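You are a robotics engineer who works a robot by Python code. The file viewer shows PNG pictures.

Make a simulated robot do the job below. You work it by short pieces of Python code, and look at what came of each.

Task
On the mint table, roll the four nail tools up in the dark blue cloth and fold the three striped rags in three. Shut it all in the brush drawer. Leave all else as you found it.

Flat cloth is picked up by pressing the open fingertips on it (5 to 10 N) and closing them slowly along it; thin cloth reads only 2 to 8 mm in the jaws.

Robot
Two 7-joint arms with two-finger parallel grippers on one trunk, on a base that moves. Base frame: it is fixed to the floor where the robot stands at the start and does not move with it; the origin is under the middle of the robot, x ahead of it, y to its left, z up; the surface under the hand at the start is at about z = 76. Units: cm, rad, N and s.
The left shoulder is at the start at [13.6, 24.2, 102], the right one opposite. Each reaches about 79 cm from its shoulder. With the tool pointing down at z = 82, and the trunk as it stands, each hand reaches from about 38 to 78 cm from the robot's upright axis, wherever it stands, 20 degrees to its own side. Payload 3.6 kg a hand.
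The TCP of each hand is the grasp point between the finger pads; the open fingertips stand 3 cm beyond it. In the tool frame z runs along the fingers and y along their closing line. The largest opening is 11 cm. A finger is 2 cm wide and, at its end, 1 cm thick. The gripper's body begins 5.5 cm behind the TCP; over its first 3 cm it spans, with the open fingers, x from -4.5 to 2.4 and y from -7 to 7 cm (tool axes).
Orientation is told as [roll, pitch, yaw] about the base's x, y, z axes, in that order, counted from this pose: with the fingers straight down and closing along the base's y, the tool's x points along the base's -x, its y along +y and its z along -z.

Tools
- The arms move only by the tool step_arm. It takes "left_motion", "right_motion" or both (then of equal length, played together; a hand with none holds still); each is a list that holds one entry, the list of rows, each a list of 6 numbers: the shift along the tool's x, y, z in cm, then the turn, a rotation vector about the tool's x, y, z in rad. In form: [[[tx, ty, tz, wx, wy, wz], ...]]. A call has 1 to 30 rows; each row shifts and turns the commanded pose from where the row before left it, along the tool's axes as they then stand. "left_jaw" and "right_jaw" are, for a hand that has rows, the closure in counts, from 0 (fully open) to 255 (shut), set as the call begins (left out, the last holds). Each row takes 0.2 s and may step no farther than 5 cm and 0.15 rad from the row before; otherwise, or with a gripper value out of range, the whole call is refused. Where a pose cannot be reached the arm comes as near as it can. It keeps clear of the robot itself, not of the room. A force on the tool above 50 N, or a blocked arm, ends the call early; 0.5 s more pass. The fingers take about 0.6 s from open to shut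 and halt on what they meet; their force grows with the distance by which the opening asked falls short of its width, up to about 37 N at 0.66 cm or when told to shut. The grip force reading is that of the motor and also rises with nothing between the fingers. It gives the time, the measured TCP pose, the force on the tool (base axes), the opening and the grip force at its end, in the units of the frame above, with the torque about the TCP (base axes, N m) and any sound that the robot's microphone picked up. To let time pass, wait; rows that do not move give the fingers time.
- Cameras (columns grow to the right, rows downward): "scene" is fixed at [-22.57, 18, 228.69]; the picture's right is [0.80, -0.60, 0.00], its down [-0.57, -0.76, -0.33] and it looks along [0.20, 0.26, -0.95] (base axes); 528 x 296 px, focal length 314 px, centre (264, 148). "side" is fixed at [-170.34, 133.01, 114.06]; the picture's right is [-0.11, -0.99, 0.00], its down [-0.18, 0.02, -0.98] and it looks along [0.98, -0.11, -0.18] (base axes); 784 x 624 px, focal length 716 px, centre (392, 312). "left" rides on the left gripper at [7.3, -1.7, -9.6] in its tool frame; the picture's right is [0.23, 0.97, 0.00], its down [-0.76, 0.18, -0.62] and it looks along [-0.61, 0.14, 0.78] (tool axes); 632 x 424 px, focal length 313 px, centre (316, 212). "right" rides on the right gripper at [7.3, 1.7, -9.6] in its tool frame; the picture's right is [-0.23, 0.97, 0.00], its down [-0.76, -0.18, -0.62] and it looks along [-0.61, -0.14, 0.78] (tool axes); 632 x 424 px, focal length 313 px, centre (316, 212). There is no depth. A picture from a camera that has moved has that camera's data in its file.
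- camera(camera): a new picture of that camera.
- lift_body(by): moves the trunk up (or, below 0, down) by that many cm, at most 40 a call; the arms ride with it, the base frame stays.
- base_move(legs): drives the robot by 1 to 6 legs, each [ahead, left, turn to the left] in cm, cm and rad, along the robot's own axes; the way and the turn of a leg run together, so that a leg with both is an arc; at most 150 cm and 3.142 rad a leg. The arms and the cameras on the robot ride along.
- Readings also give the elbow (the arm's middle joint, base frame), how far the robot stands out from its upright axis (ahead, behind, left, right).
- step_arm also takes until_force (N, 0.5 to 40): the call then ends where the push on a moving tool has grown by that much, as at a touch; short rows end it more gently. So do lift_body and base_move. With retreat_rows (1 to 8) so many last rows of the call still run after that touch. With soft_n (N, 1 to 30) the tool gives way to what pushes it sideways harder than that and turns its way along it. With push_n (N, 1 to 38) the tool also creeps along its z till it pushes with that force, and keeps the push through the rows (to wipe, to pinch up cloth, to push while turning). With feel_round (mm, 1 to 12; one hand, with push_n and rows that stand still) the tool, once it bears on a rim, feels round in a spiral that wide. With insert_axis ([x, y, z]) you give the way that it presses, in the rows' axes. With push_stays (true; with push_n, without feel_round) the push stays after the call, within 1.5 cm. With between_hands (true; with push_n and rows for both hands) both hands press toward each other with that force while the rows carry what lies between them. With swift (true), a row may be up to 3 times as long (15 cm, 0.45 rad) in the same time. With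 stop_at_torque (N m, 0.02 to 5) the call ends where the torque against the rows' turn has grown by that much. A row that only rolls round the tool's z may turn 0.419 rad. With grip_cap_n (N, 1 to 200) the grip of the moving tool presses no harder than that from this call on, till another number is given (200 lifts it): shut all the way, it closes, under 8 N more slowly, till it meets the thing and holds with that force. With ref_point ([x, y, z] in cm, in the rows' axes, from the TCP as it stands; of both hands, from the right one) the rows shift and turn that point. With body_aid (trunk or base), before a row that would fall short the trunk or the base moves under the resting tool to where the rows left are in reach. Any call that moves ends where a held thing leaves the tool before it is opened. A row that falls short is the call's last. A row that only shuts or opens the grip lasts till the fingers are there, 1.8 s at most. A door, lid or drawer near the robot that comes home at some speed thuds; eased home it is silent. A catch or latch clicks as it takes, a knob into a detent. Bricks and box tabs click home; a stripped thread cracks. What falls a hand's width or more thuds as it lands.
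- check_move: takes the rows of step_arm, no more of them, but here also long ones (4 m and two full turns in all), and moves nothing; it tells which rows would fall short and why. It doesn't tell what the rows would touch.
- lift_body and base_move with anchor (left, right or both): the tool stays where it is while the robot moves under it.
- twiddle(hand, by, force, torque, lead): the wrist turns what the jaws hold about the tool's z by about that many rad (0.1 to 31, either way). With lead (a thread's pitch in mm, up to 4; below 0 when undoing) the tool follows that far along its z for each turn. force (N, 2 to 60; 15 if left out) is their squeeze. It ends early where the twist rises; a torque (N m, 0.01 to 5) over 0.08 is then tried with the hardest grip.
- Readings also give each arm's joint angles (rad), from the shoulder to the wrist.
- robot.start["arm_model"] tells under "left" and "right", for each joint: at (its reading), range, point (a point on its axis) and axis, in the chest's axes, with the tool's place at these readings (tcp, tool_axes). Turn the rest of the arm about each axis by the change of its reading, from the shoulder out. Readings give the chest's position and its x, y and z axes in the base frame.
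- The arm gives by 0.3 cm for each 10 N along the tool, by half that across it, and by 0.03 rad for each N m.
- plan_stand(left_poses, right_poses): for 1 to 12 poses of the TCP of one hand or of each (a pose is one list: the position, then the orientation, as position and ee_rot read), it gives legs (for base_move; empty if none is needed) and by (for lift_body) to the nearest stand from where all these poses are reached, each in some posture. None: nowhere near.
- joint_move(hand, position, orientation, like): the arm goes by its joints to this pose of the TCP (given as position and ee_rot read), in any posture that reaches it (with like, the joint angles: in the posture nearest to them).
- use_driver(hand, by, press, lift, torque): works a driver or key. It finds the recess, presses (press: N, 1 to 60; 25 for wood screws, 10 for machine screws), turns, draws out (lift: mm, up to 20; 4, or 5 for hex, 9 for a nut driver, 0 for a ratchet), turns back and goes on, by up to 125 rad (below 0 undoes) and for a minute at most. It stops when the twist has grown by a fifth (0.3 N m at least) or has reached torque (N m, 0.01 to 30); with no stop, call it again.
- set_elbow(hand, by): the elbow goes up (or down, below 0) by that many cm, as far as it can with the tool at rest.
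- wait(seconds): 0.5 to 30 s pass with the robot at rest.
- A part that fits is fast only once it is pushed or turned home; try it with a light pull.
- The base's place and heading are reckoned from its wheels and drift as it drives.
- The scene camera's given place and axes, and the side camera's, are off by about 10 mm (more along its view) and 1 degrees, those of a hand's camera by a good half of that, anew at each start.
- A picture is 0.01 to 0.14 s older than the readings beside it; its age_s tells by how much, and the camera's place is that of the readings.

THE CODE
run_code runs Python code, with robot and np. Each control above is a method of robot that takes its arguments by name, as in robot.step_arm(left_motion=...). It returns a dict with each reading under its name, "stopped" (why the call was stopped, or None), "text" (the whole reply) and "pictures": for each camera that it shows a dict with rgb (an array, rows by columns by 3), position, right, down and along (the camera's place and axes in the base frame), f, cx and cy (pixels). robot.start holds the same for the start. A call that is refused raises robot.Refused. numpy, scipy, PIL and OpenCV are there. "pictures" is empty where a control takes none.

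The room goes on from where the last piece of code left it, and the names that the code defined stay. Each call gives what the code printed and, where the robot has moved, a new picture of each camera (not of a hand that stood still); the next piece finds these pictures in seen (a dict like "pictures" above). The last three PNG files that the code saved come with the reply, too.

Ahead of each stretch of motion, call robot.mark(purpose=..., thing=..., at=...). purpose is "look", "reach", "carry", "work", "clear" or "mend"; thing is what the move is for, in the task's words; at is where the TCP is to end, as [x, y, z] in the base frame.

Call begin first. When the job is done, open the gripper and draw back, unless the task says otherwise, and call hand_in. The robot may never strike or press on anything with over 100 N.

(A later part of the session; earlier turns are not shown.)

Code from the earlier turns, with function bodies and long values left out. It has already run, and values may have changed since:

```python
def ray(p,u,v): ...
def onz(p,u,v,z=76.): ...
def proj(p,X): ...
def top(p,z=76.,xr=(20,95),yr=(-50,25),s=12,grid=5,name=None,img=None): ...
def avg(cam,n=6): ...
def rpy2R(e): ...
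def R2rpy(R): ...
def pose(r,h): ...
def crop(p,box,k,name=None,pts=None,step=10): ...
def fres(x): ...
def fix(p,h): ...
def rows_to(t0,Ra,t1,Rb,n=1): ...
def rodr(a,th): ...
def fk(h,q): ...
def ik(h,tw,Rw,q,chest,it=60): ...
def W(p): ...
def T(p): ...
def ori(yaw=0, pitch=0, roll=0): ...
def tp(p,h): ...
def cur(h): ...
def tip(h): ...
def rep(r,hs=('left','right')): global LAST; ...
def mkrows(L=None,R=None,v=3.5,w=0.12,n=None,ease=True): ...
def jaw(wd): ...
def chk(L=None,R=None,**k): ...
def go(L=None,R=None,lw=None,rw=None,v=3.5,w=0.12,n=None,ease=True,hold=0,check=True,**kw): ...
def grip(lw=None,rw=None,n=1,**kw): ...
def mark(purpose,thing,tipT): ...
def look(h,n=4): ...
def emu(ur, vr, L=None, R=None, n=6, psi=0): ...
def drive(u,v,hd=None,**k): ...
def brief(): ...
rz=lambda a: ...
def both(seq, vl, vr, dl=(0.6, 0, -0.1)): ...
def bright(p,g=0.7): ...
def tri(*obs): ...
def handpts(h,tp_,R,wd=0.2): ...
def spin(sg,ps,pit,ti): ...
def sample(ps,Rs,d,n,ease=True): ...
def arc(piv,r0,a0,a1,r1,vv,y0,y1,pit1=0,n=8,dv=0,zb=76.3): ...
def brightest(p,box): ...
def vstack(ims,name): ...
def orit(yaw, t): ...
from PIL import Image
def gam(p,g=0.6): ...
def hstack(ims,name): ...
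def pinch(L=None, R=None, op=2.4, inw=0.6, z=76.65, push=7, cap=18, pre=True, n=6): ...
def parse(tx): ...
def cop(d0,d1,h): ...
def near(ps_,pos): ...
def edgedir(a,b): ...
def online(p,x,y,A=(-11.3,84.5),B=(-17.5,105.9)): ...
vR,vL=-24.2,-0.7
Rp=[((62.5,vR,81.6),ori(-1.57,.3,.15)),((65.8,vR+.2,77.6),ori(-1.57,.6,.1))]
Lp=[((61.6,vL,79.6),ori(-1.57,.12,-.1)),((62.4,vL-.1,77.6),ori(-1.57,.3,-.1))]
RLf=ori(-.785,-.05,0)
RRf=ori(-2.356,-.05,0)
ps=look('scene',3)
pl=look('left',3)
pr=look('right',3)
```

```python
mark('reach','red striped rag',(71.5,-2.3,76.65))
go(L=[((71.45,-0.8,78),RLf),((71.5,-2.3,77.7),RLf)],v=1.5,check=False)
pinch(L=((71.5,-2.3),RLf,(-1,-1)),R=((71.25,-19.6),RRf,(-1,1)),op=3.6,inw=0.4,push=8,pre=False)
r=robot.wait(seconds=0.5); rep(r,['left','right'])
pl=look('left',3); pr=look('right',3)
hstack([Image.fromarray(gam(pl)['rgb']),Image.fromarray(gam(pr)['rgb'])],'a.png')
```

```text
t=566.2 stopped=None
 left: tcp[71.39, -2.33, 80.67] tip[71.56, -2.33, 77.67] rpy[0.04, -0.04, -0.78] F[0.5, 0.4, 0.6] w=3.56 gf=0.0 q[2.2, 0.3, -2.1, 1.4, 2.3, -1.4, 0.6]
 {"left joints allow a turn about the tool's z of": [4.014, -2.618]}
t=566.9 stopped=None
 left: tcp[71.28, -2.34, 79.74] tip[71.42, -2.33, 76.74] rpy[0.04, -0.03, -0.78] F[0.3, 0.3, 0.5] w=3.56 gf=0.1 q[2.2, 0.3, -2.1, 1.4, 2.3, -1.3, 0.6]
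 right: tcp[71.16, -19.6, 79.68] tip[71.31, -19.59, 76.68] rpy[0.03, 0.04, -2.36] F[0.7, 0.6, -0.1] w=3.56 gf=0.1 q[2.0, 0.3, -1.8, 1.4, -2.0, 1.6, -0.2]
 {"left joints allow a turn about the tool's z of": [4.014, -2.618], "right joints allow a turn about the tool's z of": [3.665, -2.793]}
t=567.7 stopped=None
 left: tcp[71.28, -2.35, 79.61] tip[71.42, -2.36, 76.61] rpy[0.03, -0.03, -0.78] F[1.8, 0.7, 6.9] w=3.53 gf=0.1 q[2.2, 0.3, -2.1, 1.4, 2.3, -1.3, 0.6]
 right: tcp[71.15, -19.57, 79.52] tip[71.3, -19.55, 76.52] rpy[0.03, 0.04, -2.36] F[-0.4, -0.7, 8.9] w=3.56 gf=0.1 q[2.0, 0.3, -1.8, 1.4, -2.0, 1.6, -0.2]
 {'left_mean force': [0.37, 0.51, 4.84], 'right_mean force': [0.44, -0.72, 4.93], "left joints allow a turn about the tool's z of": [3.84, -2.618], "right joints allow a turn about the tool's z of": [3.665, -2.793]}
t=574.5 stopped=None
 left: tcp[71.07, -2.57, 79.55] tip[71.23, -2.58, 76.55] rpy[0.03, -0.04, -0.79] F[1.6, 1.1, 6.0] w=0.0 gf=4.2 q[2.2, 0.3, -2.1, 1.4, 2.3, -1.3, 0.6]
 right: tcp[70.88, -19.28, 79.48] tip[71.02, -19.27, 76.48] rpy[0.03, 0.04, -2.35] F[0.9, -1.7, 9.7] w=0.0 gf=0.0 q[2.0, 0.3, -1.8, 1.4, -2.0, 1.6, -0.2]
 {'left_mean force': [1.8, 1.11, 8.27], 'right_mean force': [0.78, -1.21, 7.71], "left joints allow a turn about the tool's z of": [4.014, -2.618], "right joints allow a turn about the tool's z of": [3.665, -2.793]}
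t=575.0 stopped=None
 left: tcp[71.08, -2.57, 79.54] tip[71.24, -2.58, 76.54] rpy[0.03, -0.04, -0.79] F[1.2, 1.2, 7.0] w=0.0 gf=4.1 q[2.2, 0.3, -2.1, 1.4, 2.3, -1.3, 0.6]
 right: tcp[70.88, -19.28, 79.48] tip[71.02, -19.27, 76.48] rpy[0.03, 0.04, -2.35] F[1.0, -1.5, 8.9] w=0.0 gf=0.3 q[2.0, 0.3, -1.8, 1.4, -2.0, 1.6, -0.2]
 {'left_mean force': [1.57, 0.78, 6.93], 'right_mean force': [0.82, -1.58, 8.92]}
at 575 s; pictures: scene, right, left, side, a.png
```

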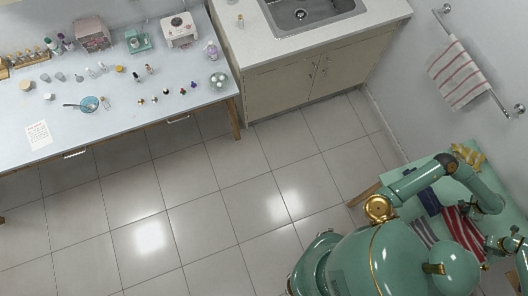

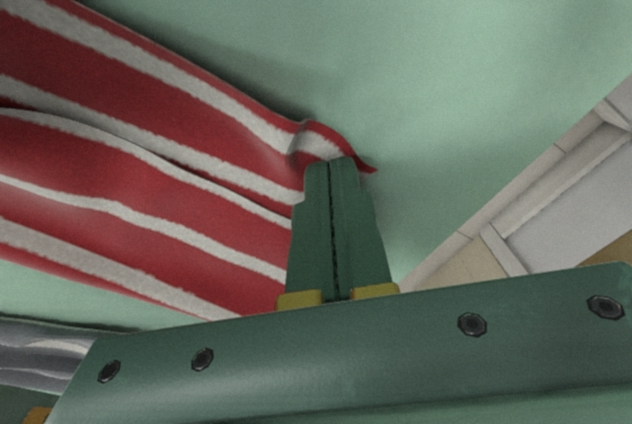

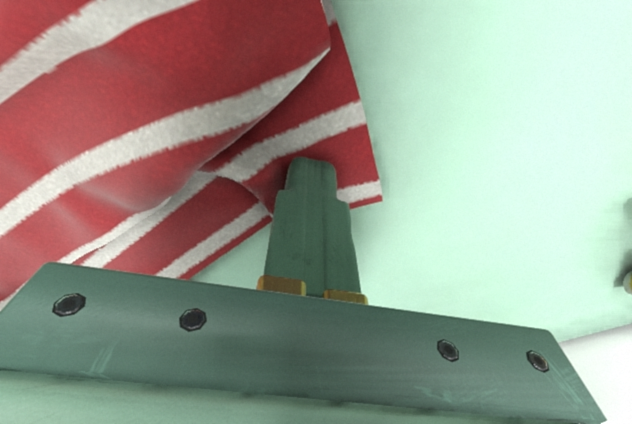

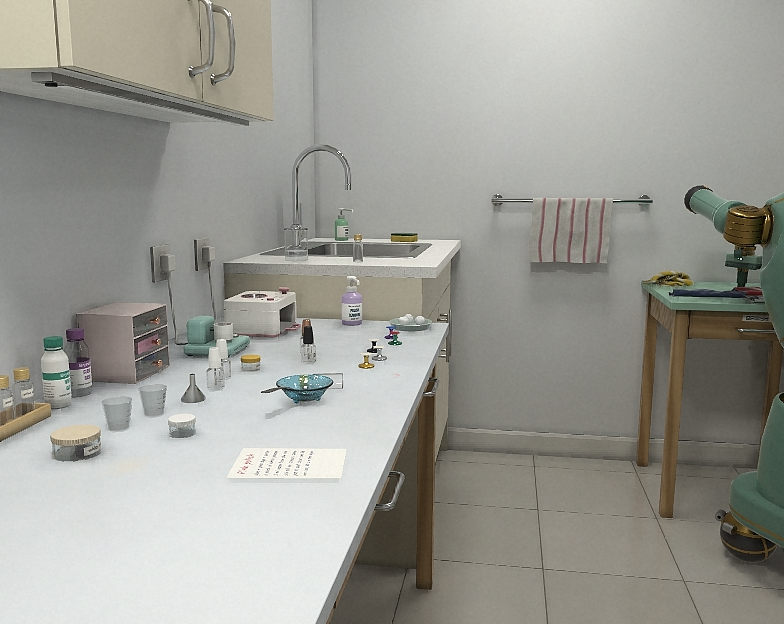

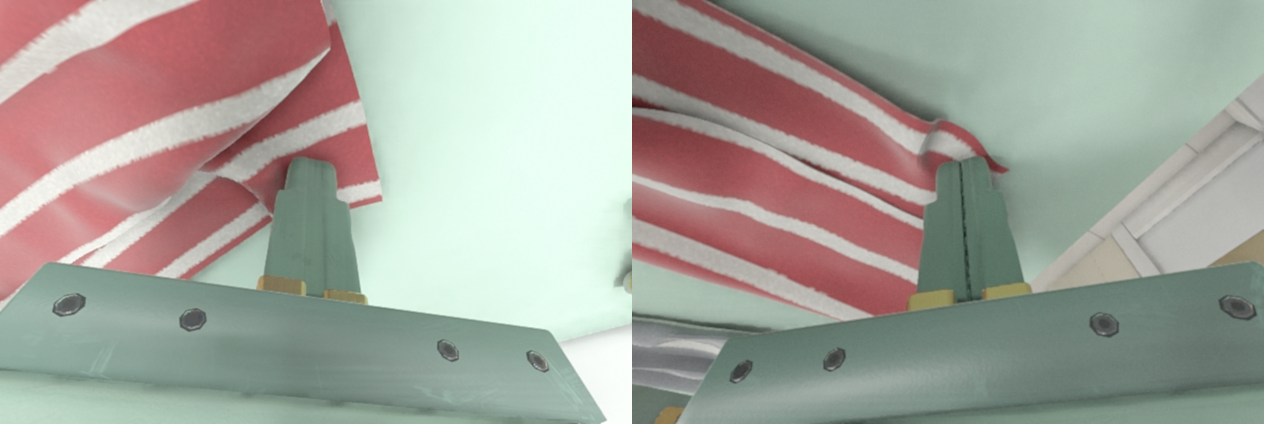

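```python
mark('mend','red striped rag',(71.3,-1.2,79))
RLf=ori(-.785,0,0); RRf=ori(-2.356,0,0)
go(L=[((71.3,-1.1,76.55),None)],R=[((71.1,-21.2,76.48),None)],n=5,ease=False,push_n=4,check=False)
go(L=[((71.3,-1.1,80),RLf)],R=[((71.1,-21.2,80),RRf)],n=3,check=False)
grip(lw=3.6,rw=3.6,grip_cap_n=200)
pl=look('left',3); pr=look('right',3); ps=look('scene',3)
hstack([Image.fromarray(gam(pl)['rgb']),Image.fromarray(gam(pr)['rgb'])],'a.png')
hstack([top(gam(p),76.5,(60,80),vr,s=24,grid=2) for p,vr in ((pl,(-12,8)),(pr,(-28,-8)))],'b.png')
crop(ps,(390,170,528,296),6,'c.png')
```

```text
t=576.4 stopped=None
 left: tcp[71.04, -1.23, 79.5] tip[71.19, -1.23, 76.5] rpy[0.03, -0.04, -0.79] F[0.7, -0.9, 3.0] w=0.0 gf=4.4 q[2.2, 0.3, -2.1, 1.4, 2.3, -1.3, 0.6]
 right: tcp[70.94, -21.14, 79.49] tip[71.08, -21.12, 76.49] rpy[0.03, 0.04, -2.35] F[0.0, 1.9, 4.4] w=0.0 gf=0.4 q[2.0, 0.4, -1.8, 1.4, -2.0, 1.6, -0.2]
 {"left joints allow a turn about the tool's z of": [3.84, -2.618], "right joints allow a turn about the tool's z of": [3.665, -2.793]}
t=577.5 stopped=None
 left: tcp[71.4, -1.04, 82.77] tip[71.4, -1.02, 79.77] rpy[0.0, 0.0, -0.78] F[0.0, 0.3, -0.2] w=0.0 gf=4.0 q[2.2, 0.3, -2.1, 1.4, 2.4, -1.5, 0.6]
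 right: tcp[71.09, -21.26, 82.75] tip[71.11, -21.27, 79.75] rpy[0.01, 0.0, -2.35] F[0.0, 0.3, 0.0] w=0.0 gf=0.1 q[2.1, 0.3, -1.8, 1.4, -1.9, 1.7, -0.3]
 {"left joints allow a turn about the tool's z of": [4.363, -2.793], "right joints allow a turn about the tool's z of": [3.665, -2.618]}
t=578.0 stopped=None
 left: tcp[71.37, -1.01, 82.82] tip[71.36, -1.0, 79.82] rpy[0.0, 0.0, -0.78] F[0.2, 0.4, 0.1] w=3.6 gf=0.1 q[2.2, 0.3, -2.1, 1.4, 2.4, -1.5, 0.6]
 right: tcp[71.06, -21.21, 82.82] tip[71.08, -21.22, 79.82] rpy[0.01, 0.0, -2.35] F[0.3, 0.5, 0.0] w=3.6 gf=0.0 q[2.1, 0.3, -1.8, 1.4, -1.9, 1.7, -0.3]
 {'left_mean force': [0.26, 0.4, 0.0], 'right_mean force': [0.18, 0.24, 0.08], "left joints allow a turn about the tool's z of": [4.363, -2.793], "right joints allow a turn about the tool's z of": [3.665, -2.618]}
at 578 s; pictures: scene, right, left, side, a.png, b.png, c.png
```

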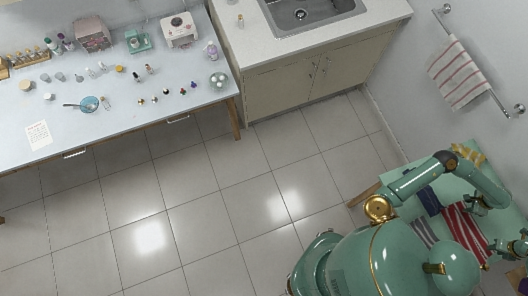

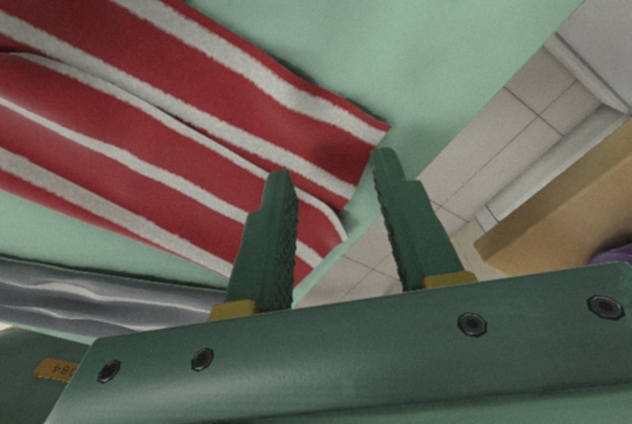

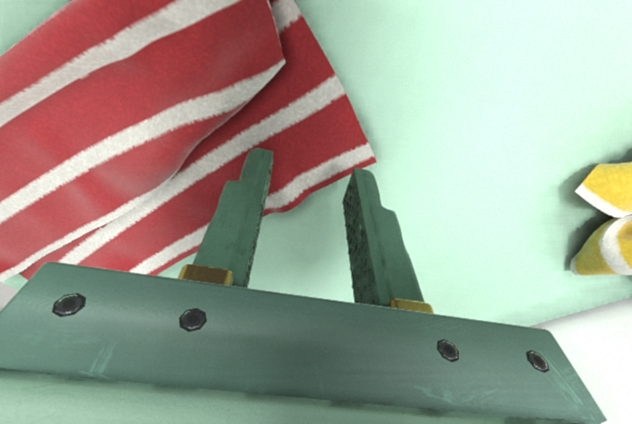

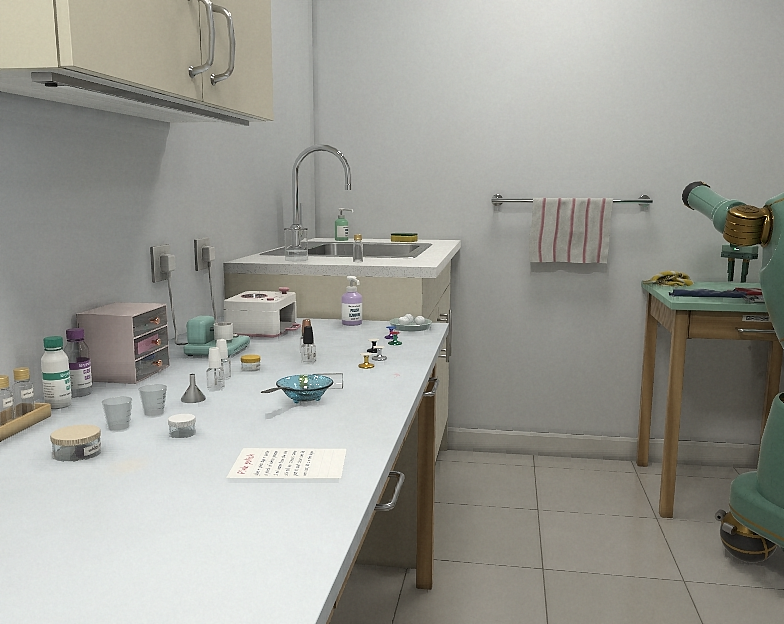

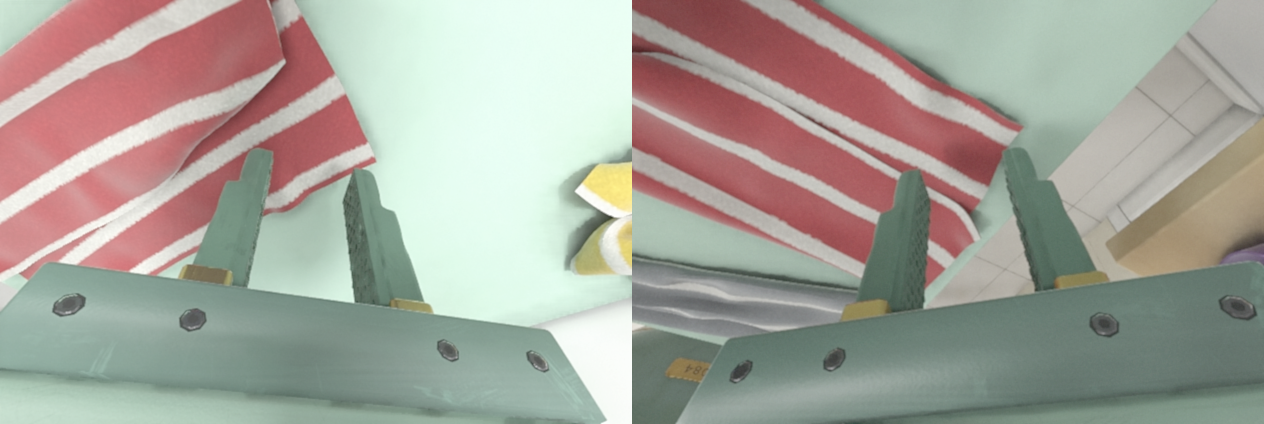

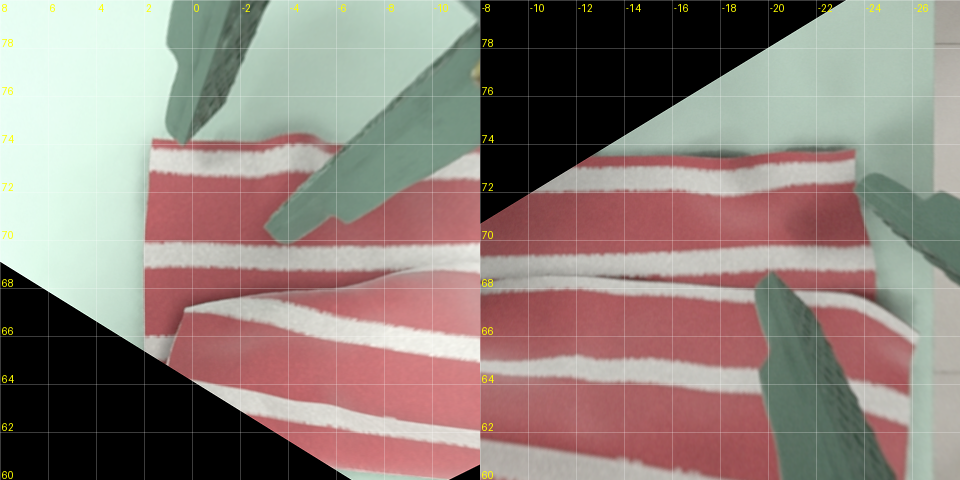

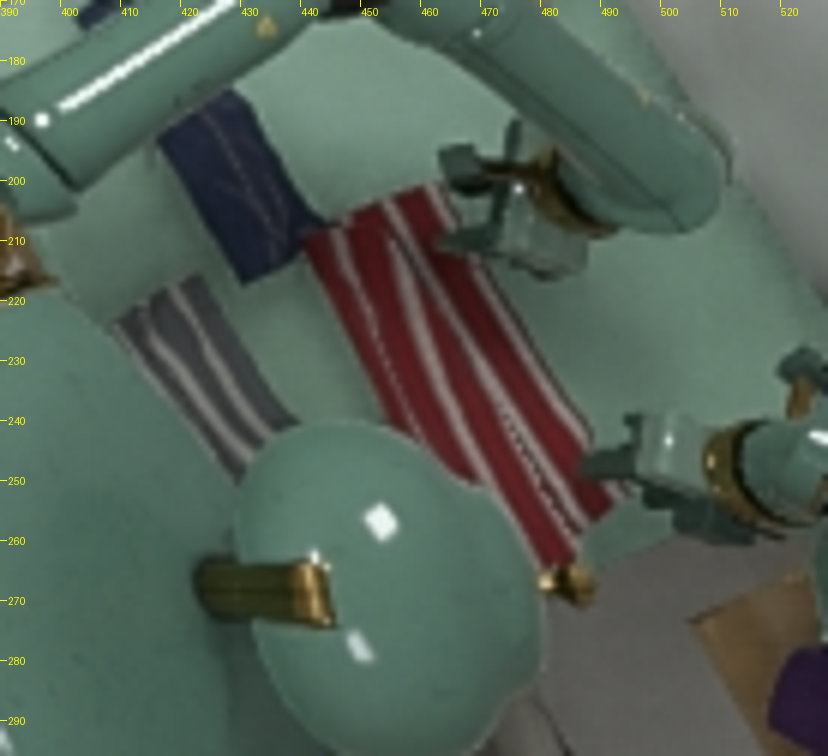

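```python
mark('reach','red striped rag',(72,-0.5,76.65))
pinch(L=((72.0,-0.5),RLf,(-1,-1)),R=((71.5,-21.4),RRf,(-1,1)),op=3.6,inw=0.3,push=8,pre=True)
r=robot.wait(seconds=0.5); rep(r,['left','right'])
pl=look('left',3); pr=look('right',3)
hstack([Image.fromarray(gam(pl)['rgb']),Image.fromarray(gam(pr)['rgb'])],'a.png')
```

```text
t=578.9 stopped=None
 left: tcp[71.96, -0.5, 79.58] tip[71.96, -0.49, 76.58] rpy[0.0, 0.0, -0.78] F[0.2, 0.1, 0.3] w=3.6 gf=0.1 q[2.2, 0.3, -2.1, 1.3, 2.3, -1.4, 0.5]
 right: tcp[71.51, -21.42, 79.58] tip[71.5, -21.42, 76.58] rpy[-0.0, -0.0, -2.36] F[0.2, 0.5, 0.0] w=3.6 gf=0.0 q[2.0, 0.3, -1.8, 1.3, -1.9, 1.6, -0.3]
 {"left joints allow a turn about the tool's z of": [3.84, -2.793], "right joints allow a turn about the tool's z of": [3.665, -2.618]}
t=579.7 stopped=None
 left: tcp[71.99, -0.5, 79.47] tip[72.01, -0.49, 76.47] rpy[0.01, -0.0, -0.79] F[0.5, -0.1, 7.4] w=3.6 gf=0.0 q[2.1, 0.3, -2.1, 1.3, 2.3, -1.4, 0.5]
 right: tcp[71.51, -21.4, 79.45] tip[71.51, -21.4, 76.45] rpy[-0.0, 0.0, -2.36] F[-0.1, 1.3, 9.1] w=3.6 gf=0.3 q[2.0, 0.3, -1.8, 1.3, -1.9, 1.6, -0.3]
 {'left_mean force': [0.09, 0.2, 4.58], 'right_mean force': [0.56, 0.41, 4.83], "left joints allow a turn about the tool's z of": [3.84, -2.793], "right joints allow a turn about the tool's z of": [3.665, -2.618]}
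t=583.2 stopped=None
 left: tcp[71.84, -0.73, 79.48] tip[71.86, -0.74, 76.48] rpy[0.0, -0.01, -0.78] F[1.4, -1.1, 6.0] w=0.25 gf=18.9 q[2.1, 0.3, -2.1, 1.3, 2.3, -1.4, 0.5]
 right: tcp[71.35, -21.18, 79.45] tip[71.35, -21.18, 76.45] rpy[0.0, 0.0, -2.36] F[1.3, 0.8, 9.3] w=0.22 gf=18.7 q[2.0, 0.3, -1.8, 1.3, -1.9, 1.6, -0.3]
 {'left_mean force': [1.69, -0.71, 7.95], 'right_mean force': [1.79, 0.12, 7.76], "left joints allow a turn about the tool's z of": [3.84, -2.793], "right joints allow a turn about the tool's z of": [3.665, -2.618]}
t=583.7 stopped=None
 left: tcp[71.84, -0.73, 79.48] tip[71.85, -0.74, 76.48] rpy[0.0, -0.01, -0.78] F[1.6, -0.7, 6.7] w=0.25 gf=18.3 q[2.1, 0.3, -2.1, 1.3, 2.3, -1.4, 0.5]
 right: tcp[71.34, -21.18, 79.45] tip[71.35, -21.17, 76.45] rpy[-0.0, 0.0, -2.36] F[1.9, 0.8, 8.8] w=0.22 gf=19.0 q[2.0, 0.3, -1.8, 1.3, -1.9, 1.6, -0.3]
 {'left_mean force': [1.26, -1.27, 6.67], 'right_mean force': [1.98, 0.36, 8.73]}
at 584 s; pictures: scene, right, left, side, a.png
```

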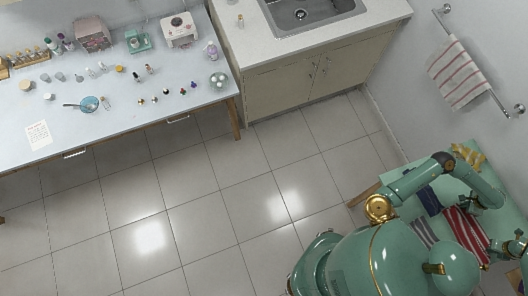

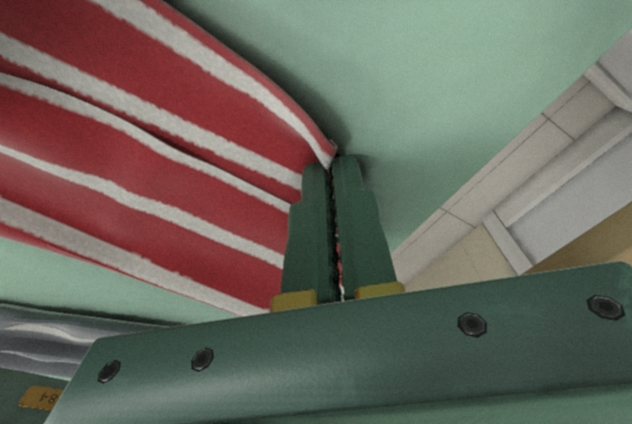

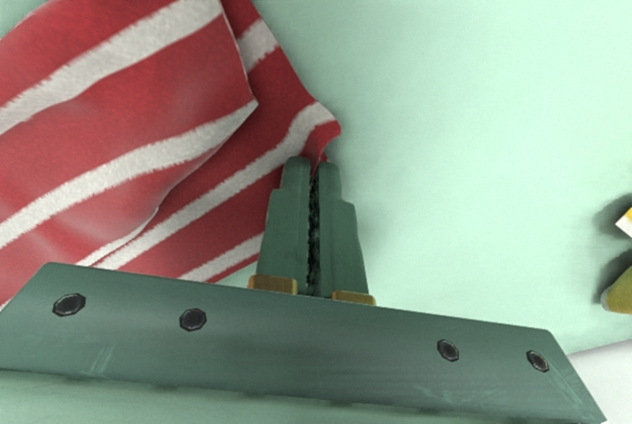

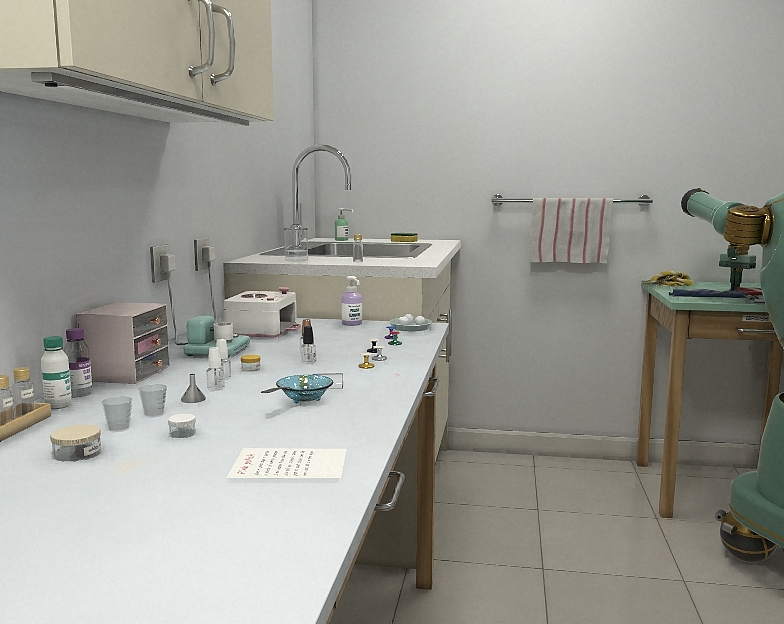

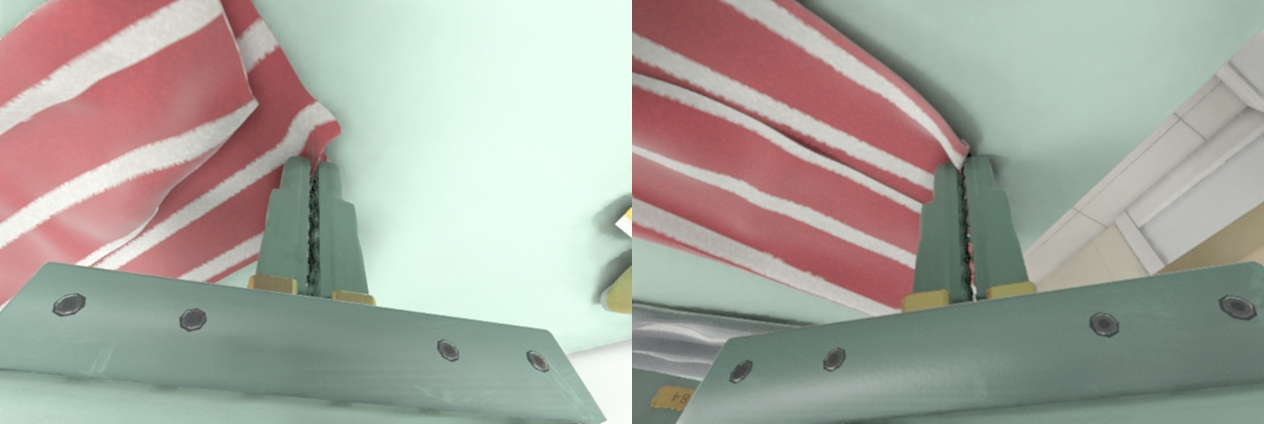

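```python
Lp=[((71.0,-1.2,78.8),ori(-1.05)),((68.2,-1.6,80.3),ori(-1.6)),((65.6,-1.7,79.7),ori(-2.15)),((64.4,-1.7,78.0),ori(-2.45))]
Rp=[((70.5,-20.8,78.8),ori(-2.1)),((67.7,-20.6,80.3),ori(-1.55)),((65.1,-20.5,79.7),ori(-1.0)),((63.9,-20.5,78.0),ori(-.7))]
mark('work','red striped rag',Rp[-1][0])
go(L=Lp,R=Rp,v=2,w=0.13)
pl=look('left',3); pr=look('right',3); ps=look('scene',3)
hstack([Image.fromarray(gam(pl)['rgb']),Image.fromarray(gam(pr)['rgb'])],'a.png')
hstack([top(gam(p),76.8,(52,76),vr,s=22,grid=2) for p,vr in ((pl,(-18,8)),(pr,(-28,-2)))],'b.png')
crop(ps,(390,170,528,296),6,'c.png')
```

```text
t=587.3 stopped=None
 left: tcp[64.37, -1.66, 80.6] tip[64.36, -1.65, 77.6] rpy[-0.01, 0.0, -2.45] F[0.4, -0.7, 1.0] w=0.25 gf=18.9 q[2.0, 0.5, -1.8, 1.7, 2.2, -1.7, -0.7]
 right: tcp[63.83, -20.52, 80.61] tip[63.81, -20.53, 77.61] rpy[-0.01, 0.0, -0.7] F[0.3, 1.1, 0.9] w=0.22 gf=19.1 q[2.1, 0.4, -1.9, 1.7, -1.8, 1.5, -1.7]
 {"left joints allow a turn about the tool's z of": [2.793, -4.189], "right joints allow a turn about the tool's z of": [5.236, -1.222]}
at 587 s; pictures: scene, right, left, side, a.png, b.png, c.png
```

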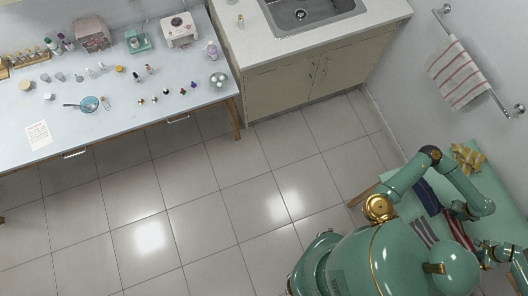

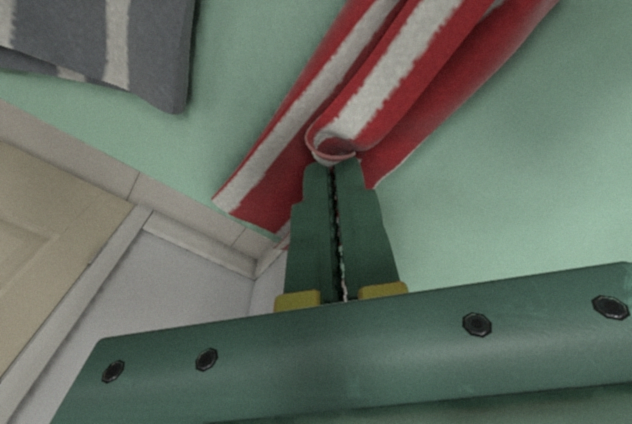

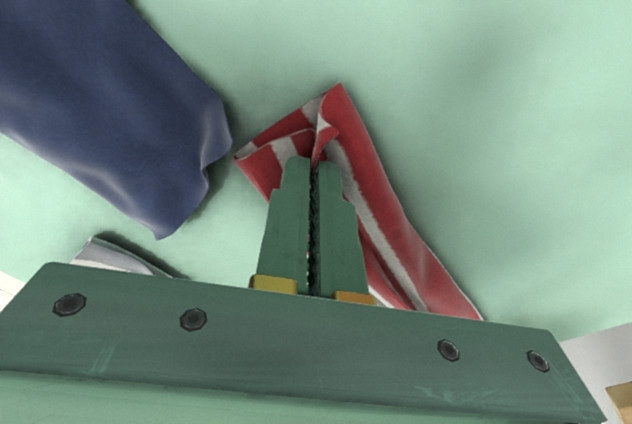

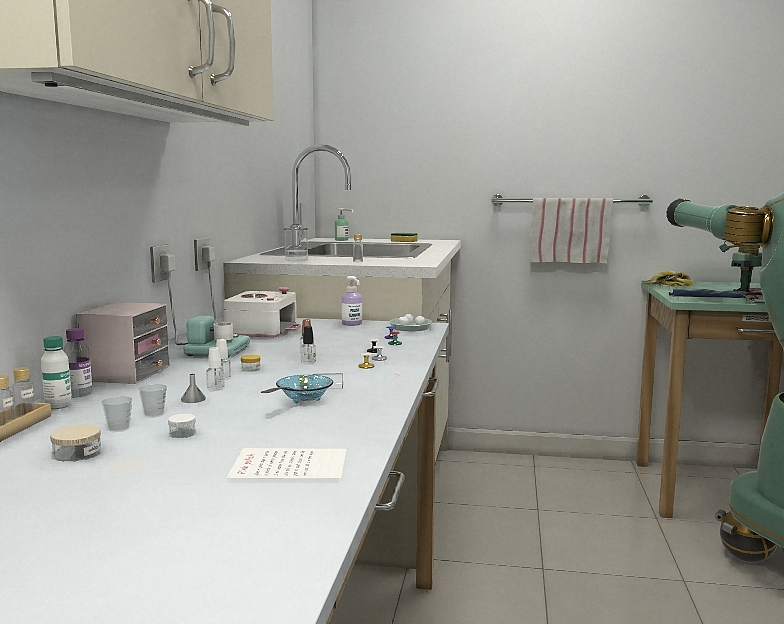

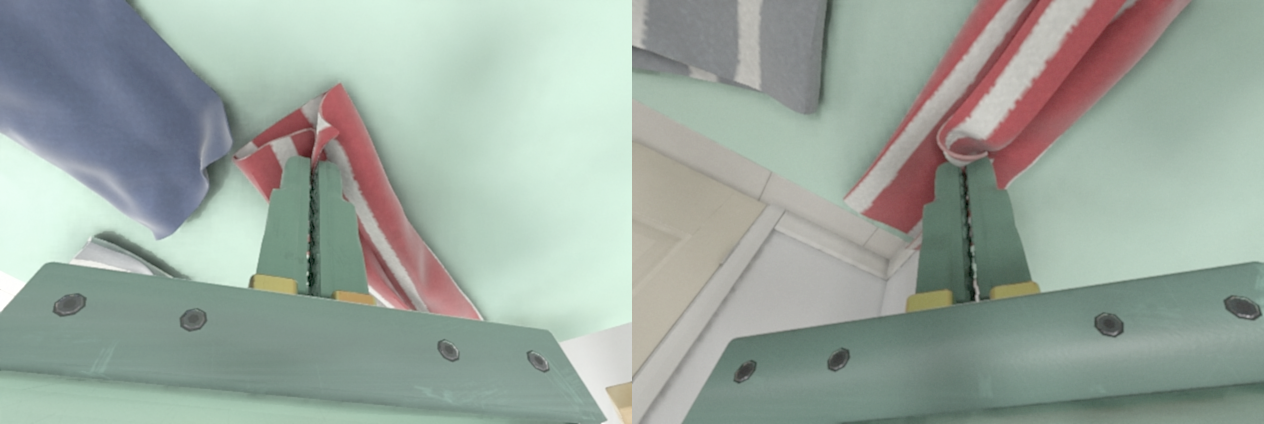

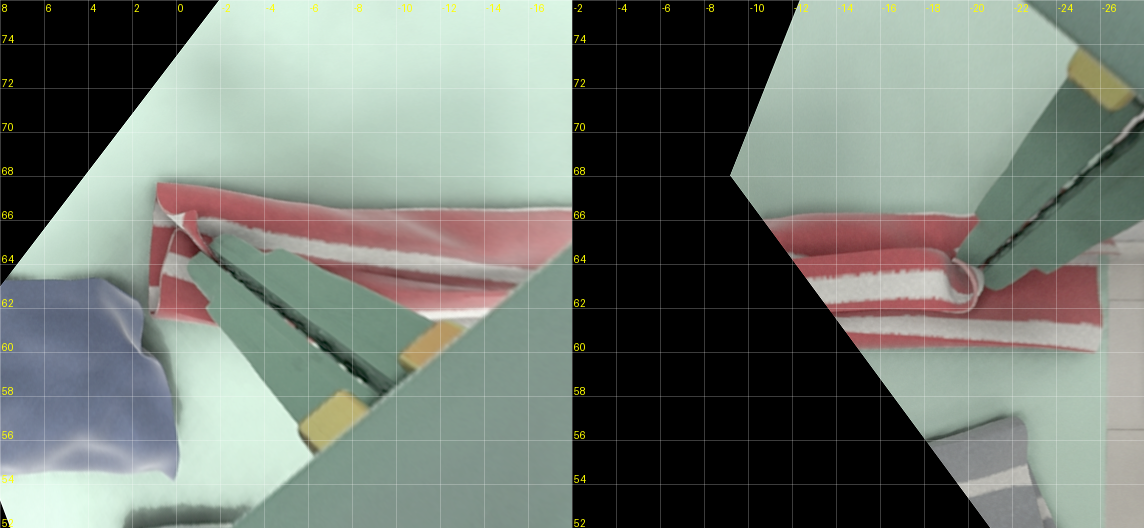

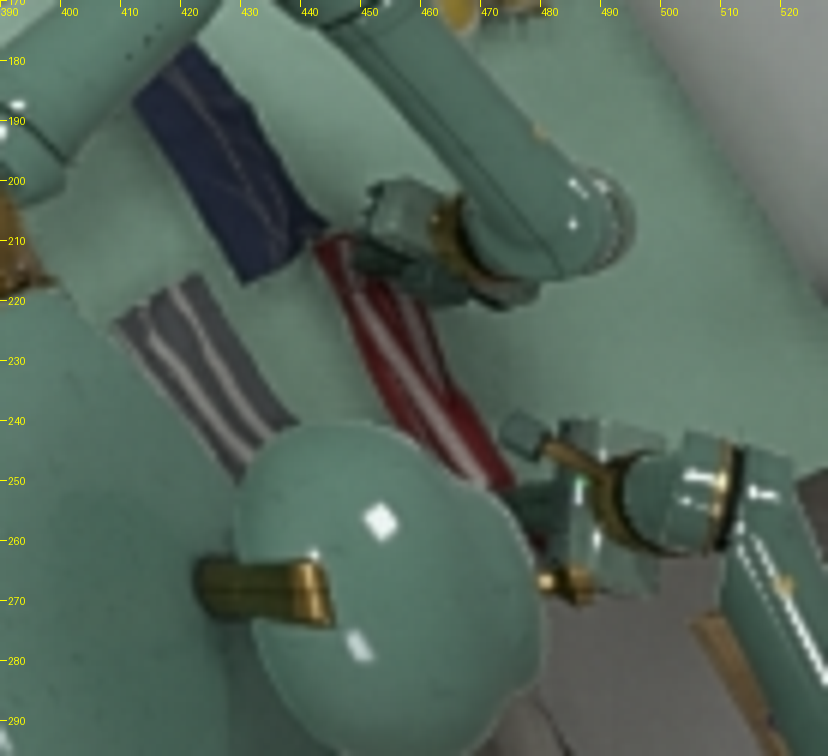

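```python
Lp=[((66,-1.7,83),ori(-2.1)),((71,-1.7,92),ori(-1.7,-.2)),((78.4,-1.5,99.5),ori(-1.6,-.5))]
Rp=[((65.5,-20.6,83),ori(-1.05)),((70.5,-20.8,92),ori(-1.45,-.2)),((78,-21,99.5),ori(-1.55,-.5))]
mark('mend','red striped rag',Rp[-1][0])
go(L=Lp,R=Rp,v=2.6,w=0.13)
robot.wait(seconds=0.5)
pl=look('left',3); pr=look('right',3); ps=look('scene',3)
hstack([Image.fromarray(gam(pl)['rgb']),Image.fromarray(gam(pr)['rgb'])],'a.png')
crop(ps,(390,150,528,296),6,'c.png')
```

```text
t=590.2 stopped=None
 left: tcp[77.02, -1.52, 102.15] tip[78.43, -1.54, 99.51] rpy[0.49, 0.01, -1.6] F[-0.1, -1.6, -0.1] w=0.25 gf=19.0 q[2.4, 0.4, -1.8, 1.4, 2.1, -1.6, -0.1]
 right: tcp[76.57, -21.01, 102.11] tip[78.01, -21.01, 99.48] rpy[0.5, -0.01, -1.55] F[0.3, 2.2, 0.3] w=0.22 gf=18.9 q[2.4, 0.4, -1.8, 1.4, -2.0, 1.6, -1.0]
 {"left joints allow a turn about the tool's z of": [3.142, -3.491], "right joints allow a turn about the tool's z of": [4.363, -1.92]}
at 592 s; pictures: scene, right, left, side, a.png, c.png
```

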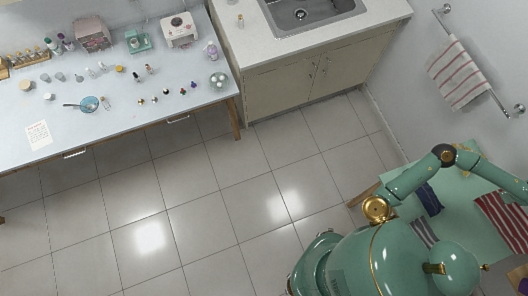

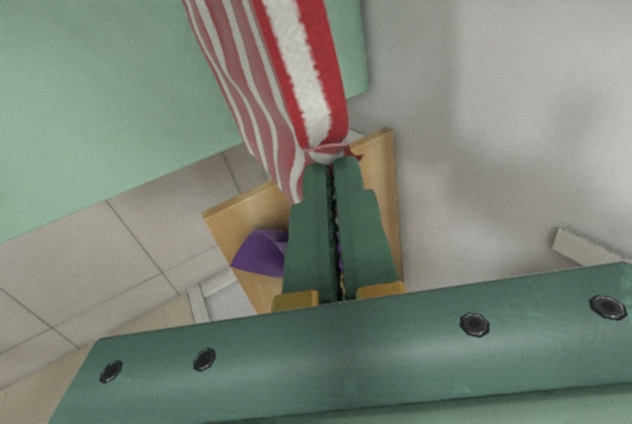

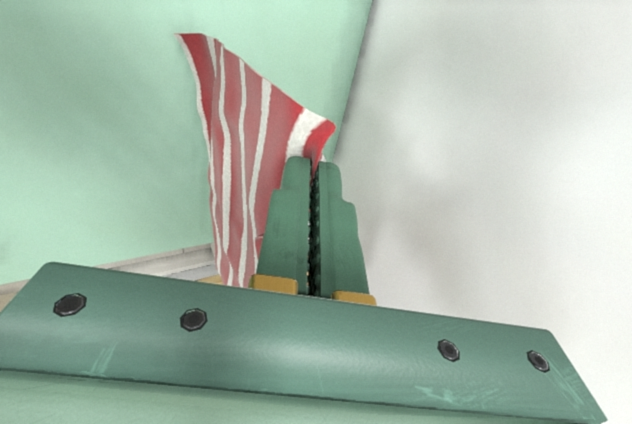

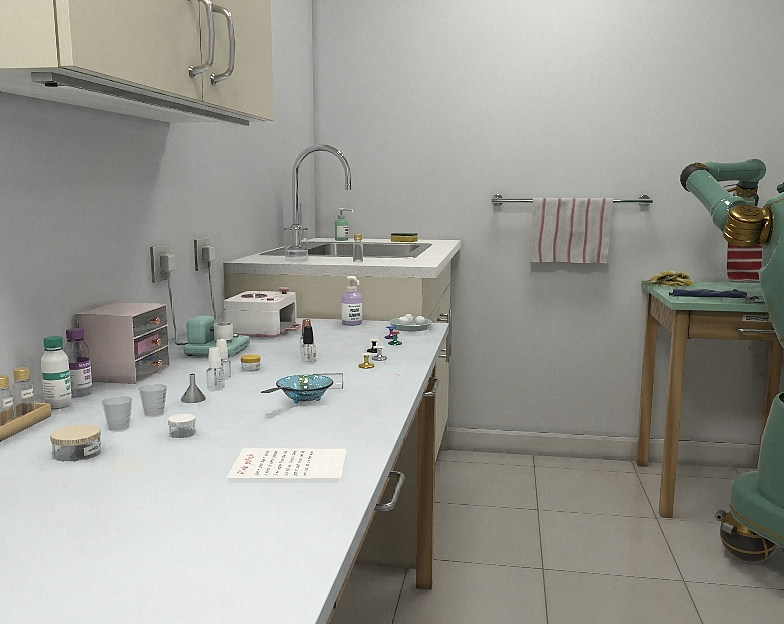

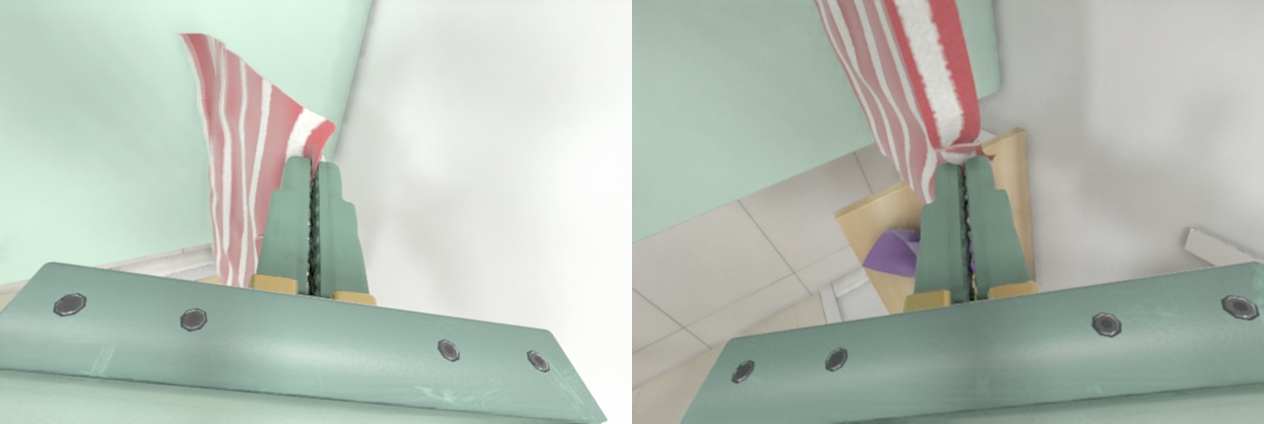

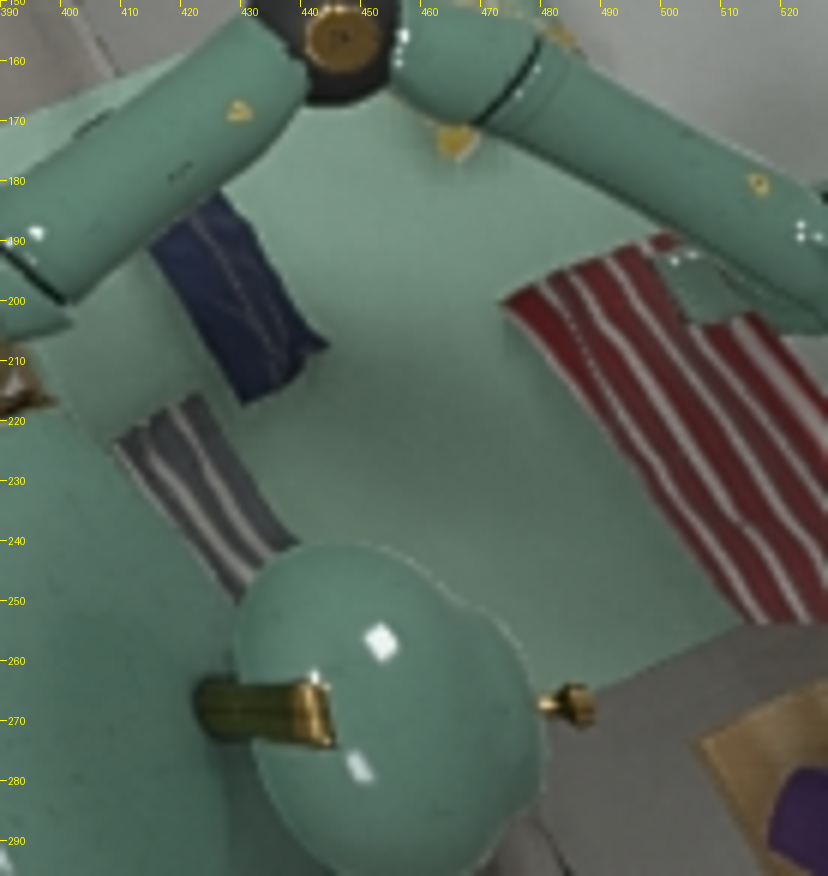

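```python
vL,vR=-2.0,-21.3
Lp=[((79.8,vL,97.4),ori(-1.6,-.55)),((72.4,vL,95.3),ori(-1.75,-.35)),((66.9,vL,89.6),ori(-1.9,-.2))]
Rp=[((79.4,vR,97.4),ori(-1.55,-.55)),((72,vR,95.3),ori(-1.4,-.35)),((66.5,vR,89.6),ori(-1.25,-.2))]
mark('work','red striped rag',Rp[-1][0])
go(L=Lp,R=Rp,v=2.2)
pl=look('left',3); pr=look('right',3); ps=look('scene',3)
hstack([Image.fromarray(gam(pl)['rgb']),Image.fromarray(gam(pr)['rgb'])],'a.png')
hstack([top(gam(p),76.4,(55,90),(-32,8),s=14) for p in (pl,pr)],'b.png')
crop(ps,(390,170,528,296),6,'c.png')
```

```text
t=594.2 stopped=None
 left: tcp[66.34, -2.03, 92.42] tip[66.96, -2.02, 89.48] rpy[0.2, 0.07, -1.89] F[-0.2, -0.6, -0.2] w=0.25 gf=19.5 q[2.4, 0.4, -1.8, 1.7, 2.2, -1.6, -0.1]
 right: tcp[65.87, -21.41, 92.52] tip[66.47, -21.4, 89.58] rpy[0.19, -0.06, -1.26] F[0.5, 1.4, 0.1] w=0.22 gf=18.5 q[2.3, 0.5, -1.8, 1.8, -1.9, 1.7, -1.1]
 {"left joints allow a turn about the tool's z of": [3.491, -3.665], "right joints allow a turn about the tool's z of": [4.712, -1.745]}
at 595 s; pictures: scene, right, left, side, a.png, b.png, c.png
```

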